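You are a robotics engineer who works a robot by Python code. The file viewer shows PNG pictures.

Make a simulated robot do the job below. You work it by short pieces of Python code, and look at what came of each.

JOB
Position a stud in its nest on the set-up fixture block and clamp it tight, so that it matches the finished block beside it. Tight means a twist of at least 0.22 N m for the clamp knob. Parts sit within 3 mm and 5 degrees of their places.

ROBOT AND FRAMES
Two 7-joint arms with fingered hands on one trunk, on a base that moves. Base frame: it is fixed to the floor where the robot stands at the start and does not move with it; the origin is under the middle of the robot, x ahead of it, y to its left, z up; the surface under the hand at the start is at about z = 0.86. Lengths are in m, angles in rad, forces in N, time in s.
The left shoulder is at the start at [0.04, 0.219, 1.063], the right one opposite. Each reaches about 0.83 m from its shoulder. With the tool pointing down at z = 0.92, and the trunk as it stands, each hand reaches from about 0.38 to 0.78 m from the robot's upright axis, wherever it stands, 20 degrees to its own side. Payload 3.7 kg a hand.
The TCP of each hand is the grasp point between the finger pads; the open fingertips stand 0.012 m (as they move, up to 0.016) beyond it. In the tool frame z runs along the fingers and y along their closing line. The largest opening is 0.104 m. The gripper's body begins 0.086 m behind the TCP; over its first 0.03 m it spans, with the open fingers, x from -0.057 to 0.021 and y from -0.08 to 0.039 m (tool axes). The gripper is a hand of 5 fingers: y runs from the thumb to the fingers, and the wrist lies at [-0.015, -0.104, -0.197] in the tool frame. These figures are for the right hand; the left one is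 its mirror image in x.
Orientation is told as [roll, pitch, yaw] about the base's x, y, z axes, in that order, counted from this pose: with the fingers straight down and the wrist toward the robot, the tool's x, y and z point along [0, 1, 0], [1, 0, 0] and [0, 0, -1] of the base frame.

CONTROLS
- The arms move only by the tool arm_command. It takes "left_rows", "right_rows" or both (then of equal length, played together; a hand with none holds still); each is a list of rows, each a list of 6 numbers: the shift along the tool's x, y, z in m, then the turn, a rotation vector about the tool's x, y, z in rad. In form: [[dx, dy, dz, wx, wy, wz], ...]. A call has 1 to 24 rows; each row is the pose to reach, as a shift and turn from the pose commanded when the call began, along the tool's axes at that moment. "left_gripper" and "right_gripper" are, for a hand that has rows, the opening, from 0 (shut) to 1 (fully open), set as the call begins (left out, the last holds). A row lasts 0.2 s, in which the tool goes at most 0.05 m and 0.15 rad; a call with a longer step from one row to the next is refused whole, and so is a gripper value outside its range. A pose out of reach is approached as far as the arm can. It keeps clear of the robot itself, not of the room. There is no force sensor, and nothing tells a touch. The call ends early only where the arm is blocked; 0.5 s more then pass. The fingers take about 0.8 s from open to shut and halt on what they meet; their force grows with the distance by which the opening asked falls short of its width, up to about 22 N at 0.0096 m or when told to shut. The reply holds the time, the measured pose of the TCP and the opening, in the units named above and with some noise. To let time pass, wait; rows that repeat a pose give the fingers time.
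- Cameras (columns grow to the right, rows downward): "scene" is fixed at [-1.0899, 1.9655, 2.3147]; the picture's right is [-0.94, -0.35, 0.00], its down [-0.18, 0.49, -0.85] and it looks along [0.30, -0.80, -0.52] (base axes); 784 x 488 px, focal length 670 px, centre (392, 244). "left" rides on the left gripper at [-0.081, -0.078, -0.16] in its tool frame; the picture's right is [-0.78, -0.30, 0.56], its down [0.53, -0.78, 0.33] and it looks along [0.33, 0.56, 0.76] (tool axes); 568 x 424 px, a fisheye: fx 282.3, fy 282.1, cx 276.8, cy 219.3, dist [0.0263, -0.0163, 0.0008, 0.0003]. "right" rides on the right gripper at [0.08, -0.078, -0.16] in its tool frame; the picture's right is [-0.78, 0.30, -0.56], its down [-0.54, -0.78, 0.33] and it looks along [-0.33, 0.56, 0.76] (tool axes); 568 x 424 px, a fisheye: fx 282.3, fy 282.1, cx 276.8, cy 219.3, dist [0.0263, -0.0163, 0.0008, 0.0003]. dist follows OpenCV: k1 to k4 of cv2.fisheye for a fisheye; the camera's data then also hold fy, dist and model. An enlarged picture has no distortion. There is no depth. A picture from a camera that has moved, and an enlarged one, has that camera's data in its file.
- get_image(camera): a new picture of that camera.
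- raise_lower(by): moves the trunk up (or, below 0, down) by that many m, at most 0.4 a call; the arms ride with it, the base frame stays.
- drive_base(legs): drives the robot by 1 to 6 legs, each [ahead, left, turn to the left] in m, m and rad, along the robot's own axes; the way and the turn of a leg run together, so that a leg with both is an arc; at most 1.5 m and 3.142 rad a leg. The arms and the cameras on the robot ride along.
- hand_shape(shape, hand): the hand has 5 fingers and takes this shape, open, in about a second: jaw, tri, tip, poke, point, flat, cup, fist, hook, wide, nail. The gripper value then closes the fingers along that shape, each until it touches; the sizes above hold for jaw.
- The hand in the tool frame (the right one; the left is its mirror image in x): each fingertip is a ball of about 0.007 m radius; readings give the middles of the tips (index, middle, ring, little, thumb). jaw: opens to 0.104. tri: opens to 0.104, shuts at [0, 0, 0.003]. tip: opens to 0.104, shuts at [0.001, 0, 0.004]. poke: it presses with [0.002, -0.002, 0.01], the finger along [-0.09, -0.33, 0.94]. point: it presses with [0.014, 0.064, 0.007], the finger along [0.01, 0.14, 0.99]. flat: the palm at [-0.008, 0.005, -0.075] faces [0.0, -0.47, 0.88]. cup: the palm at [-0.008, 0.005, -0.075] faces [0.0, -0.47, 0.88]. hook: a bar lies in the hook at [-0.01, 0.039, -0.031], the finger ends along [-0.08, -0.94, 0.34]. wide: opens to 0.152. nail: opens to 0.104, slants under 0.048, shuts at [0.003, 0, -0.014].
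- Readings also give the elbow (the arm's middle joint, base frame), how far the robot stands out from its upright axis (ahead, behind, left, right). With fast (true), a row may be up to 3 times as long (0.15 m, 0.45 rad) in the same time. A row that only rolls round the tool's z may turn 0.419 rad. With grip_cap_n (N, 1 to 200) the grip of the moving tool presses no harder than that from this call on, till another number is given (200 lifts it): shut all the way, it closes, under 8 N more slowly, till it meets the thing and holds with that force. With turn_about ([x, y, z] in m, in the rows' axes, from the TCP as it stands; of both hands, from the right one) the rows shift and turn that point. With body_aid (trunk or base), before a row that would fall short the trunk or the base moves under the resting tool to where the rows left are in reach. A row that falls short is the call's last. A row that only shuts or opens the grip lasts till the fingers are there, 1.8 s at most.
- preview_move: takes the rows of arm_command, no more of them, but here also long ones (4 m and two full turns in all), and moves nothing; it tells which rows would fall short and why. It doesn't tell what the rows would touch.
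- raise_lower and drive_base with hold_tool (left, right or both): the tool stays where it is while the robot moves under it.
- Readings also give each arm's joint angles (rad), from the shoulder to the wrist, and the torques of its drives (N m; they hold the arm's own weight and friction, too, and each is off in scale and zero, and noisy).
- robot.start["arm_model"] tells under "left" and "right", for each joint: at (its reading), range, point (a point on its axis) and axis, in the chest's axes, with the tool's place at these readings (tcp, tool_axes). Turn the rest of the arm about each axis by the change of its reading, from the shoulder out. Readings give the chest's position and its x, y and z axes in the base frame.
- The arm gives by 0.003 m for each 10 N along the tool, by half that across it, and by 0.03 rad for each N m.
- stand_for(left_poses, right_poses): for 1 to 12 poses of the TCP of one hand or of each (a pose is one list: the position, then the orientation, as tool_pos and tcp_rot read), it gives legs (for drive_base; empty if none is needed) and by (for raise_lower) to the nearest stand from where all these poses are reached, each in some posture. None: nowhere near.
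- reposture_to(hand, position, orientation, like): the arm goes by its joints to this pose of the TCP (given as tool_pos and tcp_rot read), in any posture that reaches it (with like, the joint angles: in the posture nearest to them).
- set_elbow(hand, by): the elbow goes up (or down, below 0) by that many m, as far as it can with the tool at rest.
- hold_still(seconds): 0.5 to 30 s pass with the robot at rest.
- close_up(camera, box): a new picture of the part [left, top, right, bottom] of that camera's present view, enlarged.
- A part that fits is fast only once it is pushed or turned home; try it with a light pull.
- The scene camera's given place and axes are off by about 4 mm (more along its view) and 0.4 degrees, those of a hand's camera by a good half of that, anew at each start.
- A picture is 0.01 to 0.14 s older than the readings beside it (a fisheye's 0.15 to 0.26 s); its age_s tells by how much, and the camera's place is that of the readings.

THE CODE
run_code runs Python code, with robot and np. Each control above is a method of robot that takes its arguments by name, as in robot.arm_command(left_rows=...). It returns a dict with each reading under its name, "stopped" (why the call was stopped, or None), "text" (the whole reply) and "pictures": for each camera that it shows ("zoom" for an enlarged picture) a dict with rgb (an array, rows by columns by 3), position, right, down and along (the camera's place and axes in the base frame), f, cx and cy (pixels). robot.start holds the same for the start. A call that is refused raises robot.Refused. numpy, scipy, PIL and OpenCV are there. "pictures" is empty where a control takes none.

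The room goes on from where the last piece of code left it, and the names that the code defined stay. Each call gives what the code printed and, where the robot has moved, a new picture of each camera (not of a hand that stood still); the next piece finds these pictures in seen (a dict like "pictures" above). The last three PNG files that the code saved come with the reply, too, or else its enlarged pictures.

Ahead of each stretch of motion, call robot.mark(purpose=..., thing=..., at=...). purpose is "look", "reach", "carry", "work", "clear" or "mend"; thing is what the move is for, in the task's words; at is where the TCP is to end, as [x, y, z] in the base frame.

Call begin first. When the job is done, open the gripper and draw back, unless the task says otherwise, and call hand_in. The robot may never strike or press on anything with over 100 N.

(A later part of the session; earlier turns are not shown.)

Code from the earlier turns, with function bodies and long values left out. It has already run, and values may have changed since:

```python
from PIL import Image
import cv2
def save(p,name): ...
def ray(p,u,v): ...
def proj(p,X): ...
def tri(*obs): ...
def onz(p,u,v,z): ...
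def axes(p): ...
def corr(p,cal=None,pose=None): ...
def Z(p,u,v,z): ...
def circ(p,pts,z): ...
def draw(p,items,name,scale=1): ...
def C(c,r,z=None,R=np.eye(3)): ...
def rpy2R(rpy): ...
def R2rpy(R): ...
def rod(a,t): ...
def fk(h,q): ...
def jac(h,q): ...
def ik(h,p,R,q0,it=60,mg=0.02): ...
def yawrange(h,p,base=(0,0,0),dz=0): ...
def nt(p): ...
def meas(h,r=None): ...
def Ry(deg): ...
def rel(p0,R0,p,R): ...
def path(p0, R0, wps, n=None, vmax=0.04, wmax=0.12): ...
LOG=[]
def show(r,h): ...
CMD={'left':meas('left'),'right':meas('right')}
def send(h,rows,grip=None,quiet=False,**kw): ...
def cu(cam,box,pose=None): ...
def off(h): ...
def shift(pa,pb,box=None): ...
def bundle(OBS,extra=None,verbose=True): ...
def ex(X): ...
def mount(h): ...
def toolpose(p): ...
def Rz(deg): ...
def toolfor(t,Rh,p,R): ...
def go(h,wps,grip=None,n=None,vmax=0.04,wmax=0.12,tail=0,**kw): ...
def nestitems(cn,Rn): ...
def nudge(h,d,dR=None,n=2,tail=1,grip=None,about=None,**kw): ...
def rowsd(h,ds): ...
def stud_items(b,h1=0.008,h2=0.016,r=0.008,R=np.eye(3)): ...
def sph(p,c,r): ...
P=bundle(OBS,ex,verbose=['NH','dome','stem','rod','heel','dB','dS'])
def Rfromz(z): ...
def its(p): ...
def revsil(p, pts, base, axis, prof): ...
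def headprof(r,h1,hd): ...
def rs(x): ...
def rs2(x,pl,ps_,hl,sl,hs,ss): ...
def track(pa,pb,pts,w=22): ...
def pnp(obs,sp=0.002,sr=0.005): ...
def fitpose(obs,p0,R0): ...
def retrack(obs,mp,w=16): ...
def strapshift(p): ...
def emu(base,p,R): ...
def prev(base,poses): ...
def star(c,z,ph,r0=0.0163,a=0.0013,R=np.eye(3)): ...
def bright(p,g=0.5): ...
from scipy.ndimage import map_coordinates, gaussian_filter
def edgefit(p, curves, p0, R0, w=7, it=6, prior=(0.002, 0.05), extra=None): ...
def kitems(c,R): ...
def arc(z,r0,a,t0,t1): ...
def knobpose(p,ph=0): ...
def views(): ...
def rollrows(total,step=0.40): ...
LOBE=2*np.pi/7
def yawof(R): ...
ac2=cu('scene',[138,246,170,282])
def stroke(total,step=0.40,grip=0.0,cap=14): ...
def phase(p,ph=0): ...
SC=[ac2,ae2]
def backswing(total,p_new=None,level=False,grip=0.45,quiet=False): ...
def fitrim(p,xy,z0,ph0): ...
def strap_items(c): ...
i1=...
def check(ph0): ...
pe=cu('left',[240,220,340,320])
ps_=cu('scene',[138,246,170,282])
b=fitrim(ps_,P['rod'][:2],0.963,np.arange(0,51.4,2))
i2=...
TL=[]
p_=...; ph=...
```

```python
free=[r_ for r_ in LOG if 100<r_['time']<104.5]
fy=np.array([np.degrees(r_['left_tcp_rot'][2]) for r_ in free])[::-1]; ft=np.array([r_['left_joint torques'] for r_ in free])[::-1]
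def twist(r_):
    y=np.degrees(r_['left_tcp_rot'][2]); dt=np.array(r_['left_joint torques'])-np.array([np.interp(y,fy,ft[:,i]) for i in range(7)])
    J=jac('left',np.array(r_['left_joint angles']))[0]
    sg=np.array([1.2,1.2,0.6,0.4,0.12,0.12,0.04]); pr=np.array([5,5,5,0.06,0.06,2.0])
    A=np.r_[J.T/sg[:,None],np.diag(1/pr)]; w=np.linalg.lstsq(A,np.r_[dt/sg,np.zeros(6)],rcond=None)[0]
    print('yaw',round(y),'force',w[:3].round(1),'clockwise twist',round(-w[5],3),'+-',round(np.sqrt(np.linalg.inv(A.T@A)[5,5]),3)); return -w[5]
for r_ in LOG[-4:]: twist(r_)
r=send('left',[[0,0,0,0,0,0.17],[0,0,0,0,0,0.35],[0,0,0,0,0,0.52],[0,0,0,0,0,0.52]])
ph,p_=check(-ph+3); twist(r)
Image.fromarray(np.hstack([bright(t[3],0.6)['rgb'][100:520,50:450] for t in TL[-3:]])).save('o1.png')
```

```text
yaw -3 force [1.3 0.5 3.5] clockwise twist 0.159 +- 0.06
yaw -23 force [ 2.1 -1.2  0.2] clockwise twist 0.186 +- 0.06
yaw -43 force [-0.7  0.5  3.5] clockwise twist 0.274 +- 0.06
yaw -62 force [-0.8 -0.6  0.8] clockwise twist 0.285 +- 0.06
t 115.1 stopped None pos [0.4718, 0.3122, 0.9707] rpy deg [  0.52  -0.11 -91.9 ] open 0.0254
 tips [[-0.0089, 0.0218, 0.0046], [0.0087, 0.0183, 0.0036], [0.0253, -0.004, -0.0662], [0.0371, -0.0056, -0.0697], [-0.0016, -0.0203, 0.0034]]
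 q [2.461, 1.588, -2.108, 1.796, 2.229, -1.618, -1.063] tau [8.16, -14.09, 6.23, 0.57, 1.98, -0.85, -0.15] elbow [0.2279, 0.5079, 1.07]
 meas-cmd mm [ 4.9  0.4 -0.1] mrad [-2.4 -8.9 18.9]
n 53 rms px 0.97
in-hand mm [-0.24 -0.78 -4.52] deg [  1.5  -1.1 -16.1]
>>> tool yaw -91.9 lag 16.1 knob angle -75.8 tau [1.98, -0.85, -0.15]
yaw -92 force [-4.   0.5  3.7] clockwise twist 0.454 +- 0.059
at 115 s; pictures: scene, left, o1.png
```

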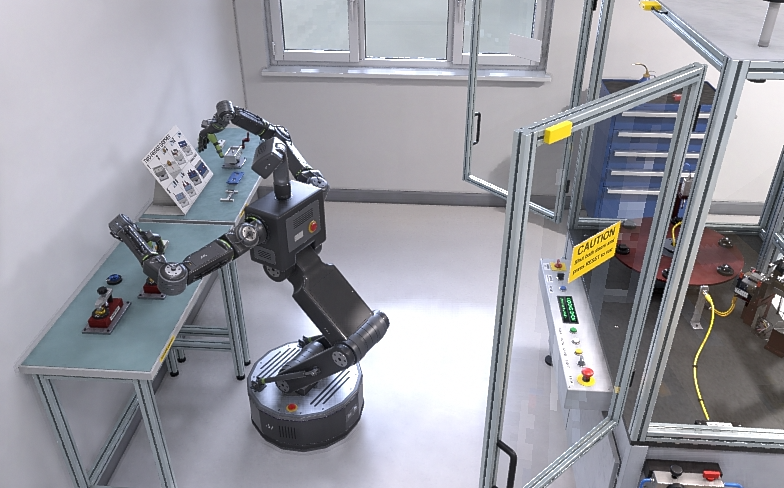

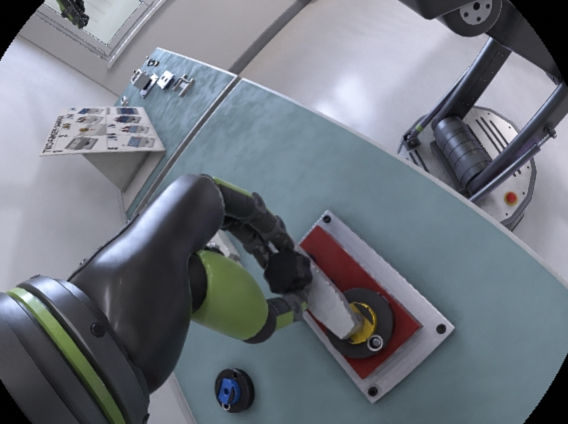

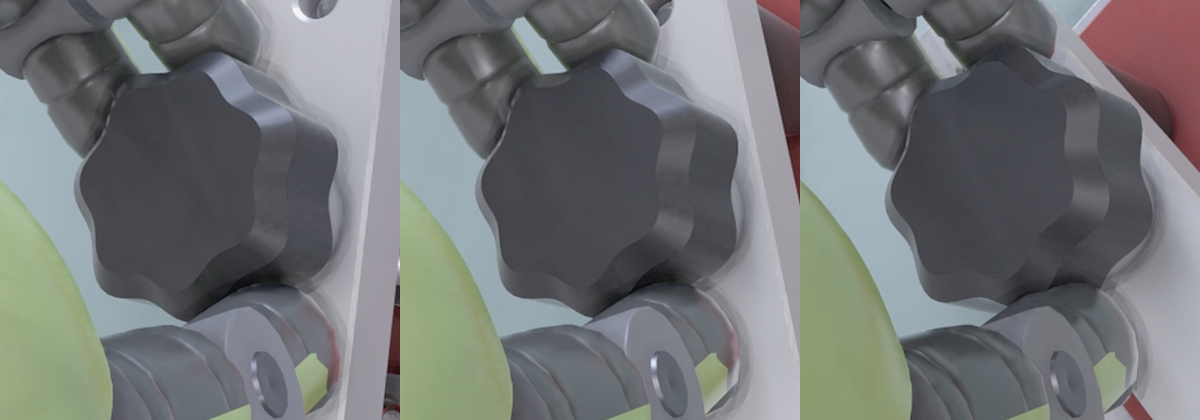

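```python
print('lag now',phase(p_,29))
c0,cR=CMD['left']; y0=yawof(cR)
wps=[(c0+[0,0,0.05],Ry(y0+3)),([0.48,0.285,1.11],Ry(-50))]
rows=[[0.]*6]+path(c0,cR,wps,vmax=0.035); rows+=[rows[-1]]
pv=robot.preview_move(left_rows=rows)['text']; print(pv)
if pv.startswith('every row'):
    robot.mark(purpose='clear',thing='clamp knob',at=[0.48,0.285,1.11])
    r=send('left',[[0.]*6],grip=0.6,quiet=True)
    r=send('left',rows[1:],grip=1.0)
    fin1=cu('scene',[76,250,186,342]); fin2=cu('left',[230,230,410,410])
```

```text
n 66 rms px 1.18
in-hand mm [-2.76 -2.17 -8.72] deg [  3.    3.1 -37.3]
lag now -37.334153768994625
every row is in reach
left fingertips at the last pose, as now bent (base frame): [[0.488, 0.262, 1.106], [0.498, 0.276, 1.107], [0.496, 0.303, 1.176], [0.504, 0.312, 1.18], [0.465, 0.298, 1.107]]
t 118.8 stopped None pos [0.4799, 0.2837, 1.1118] rpy deg [ -0.06   0.17 -50.08] open 0.1001
 tips [[-0.009, 0.0582, 0.0033], [0.0089, 0.0593, 0.005], [0.0246, -0.0071, -0.0559], [0.0356, -0.0079, -0.0621], [0.0006, -0.0582, 0.0019]]
 q [2.608, 1.443, -1.831, 1.826, 2.049, -1.634, -0.133] tau [8.27, -13.68, 5.07, -1.69, 0.23, 0.9, -0.08] elbow [0.2429, 0.499, 1.1155]
 meas-cmd mm [-0.1 -1.3  1.8] mrad [ 1.7  2.7 -1.3]
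at 119 s; pictures: scene, left, 266_zoom.png, 267_zoom.png
```

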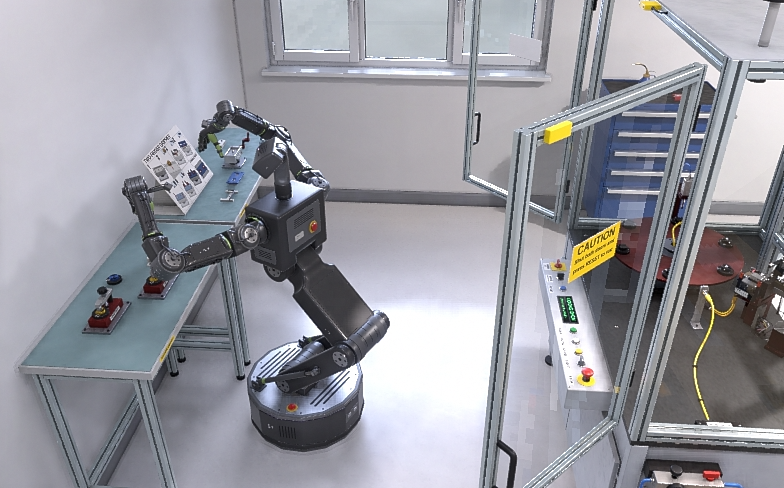

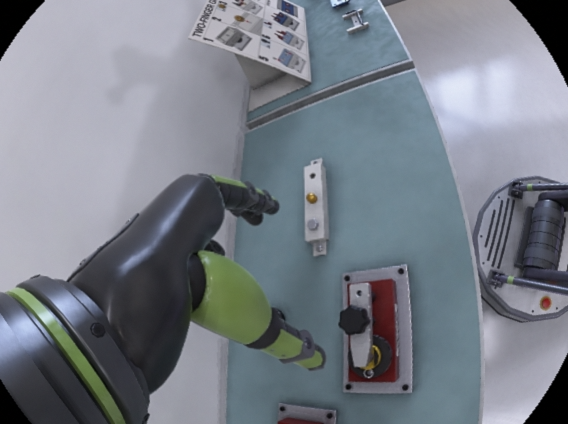

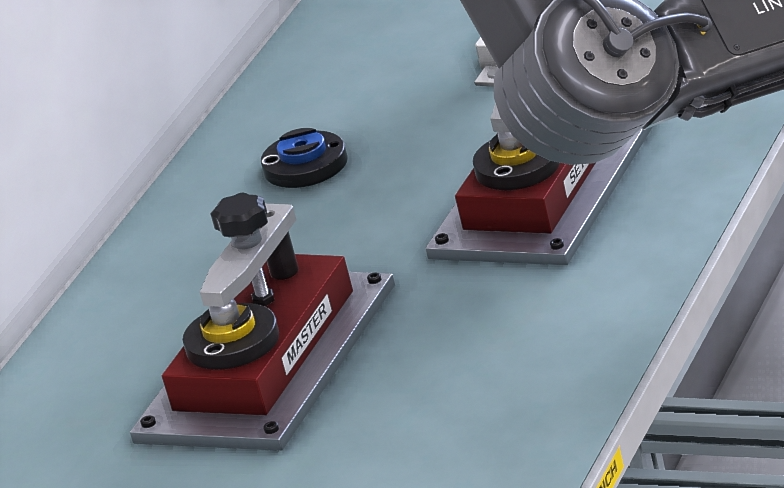

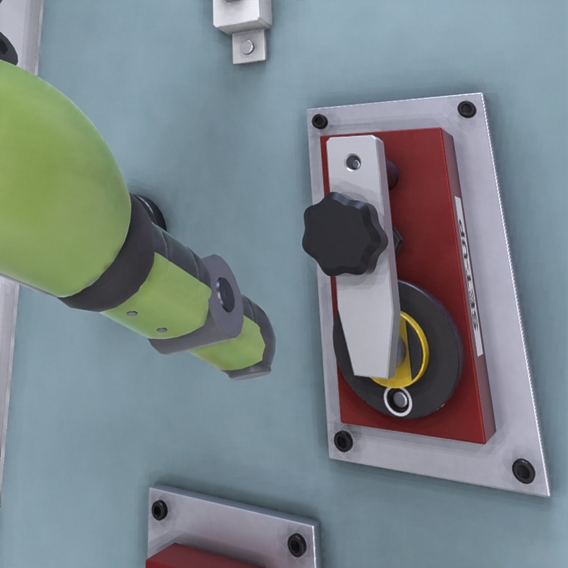

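```python
fin3=cu('left',[325,290,385,350])
pnp([(fin2,319,120,P['sFR']),(fin2,466,108,P['sNR']),(fin2,343,440,P['sFL']),(fin2,523,471,P['sNL']),(fin2,442,128,P['cNR']),(fin2,486,443,P['cNL']),(fin2,341,421,P['cFL']),(fin2,248,46,P['rackS'])],sp=0.003)
G_=gaussian_filter(cv2.cvtColor(fin3['rgb'],cv2.COLOR_RGB2GRAY).astype(float)**0.5,1.0); best=[]
for ph_ in np.arange(0,51.4,1.):
    for dx in np.arange(-0.0015,0.0016,0.0005):
        for dy in np.arange(-0.0015,0.0016,0.0005):
            c=np.array([P['rod'][0]+dx,P['rod'][1]+dy,0.9728])
            a=proj(corr(fin3),star(c,0,ph_,0.0162,0.0011)); b=proj(corr(fin3),star(c,0,ph_,0.0154,0.0011))
            best.append(((map_coordinates(G_,a.T[::-1],order=1)-map_coordinates(G_,b.T[::-1],order=1)).mean(),ph_,dx,dy))
bb=max(best); print('lobe angle now',bb,'when gripped about',(-91.9+30-1)%51.43)
print('ring',(Z(fin2,398,401,0.9102)-P['dB'])[:2]*1000,'heel hole',(Z(fin2,353,162,0.9465)-P['heel'])[:2]*1000,'strap tip',nt(Z(fin2,372,377,0.9465)),'axis n',nt(P['rod'])[0])
draw(bright(fin3,0.7),[star([P['rod'][0]+bb[2],P['rod'][1]+bb[3],0.9728],0,bb[1],0.0158,0.0011)],'o1.png')
```

```text
L118.8 [ -2.4  -1.1  -1.2   4.9   1.8 -14.5] res mm [0.41 0.61 0.46 0.21 0.31 0.15 0.67 0.09]
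lobe angle now (np.float64(2.771248679260614), np.float64(34.0), np.float64(0.0005), np.float64(-0.0005)) when gripped about 39.959999999999994
ring [-0.10600406  0.44338232] heel hole [ 0.02380542 -0.73671507] strap tip [0.5349 0.2234 0.9465] axis n 0.5353
at 119 s; pictures: o1.png
```

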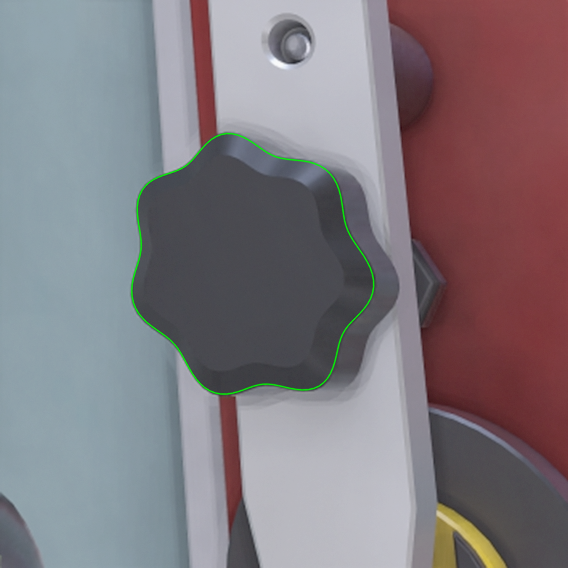

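Request:
hand_in()

```text
Handed in.
```

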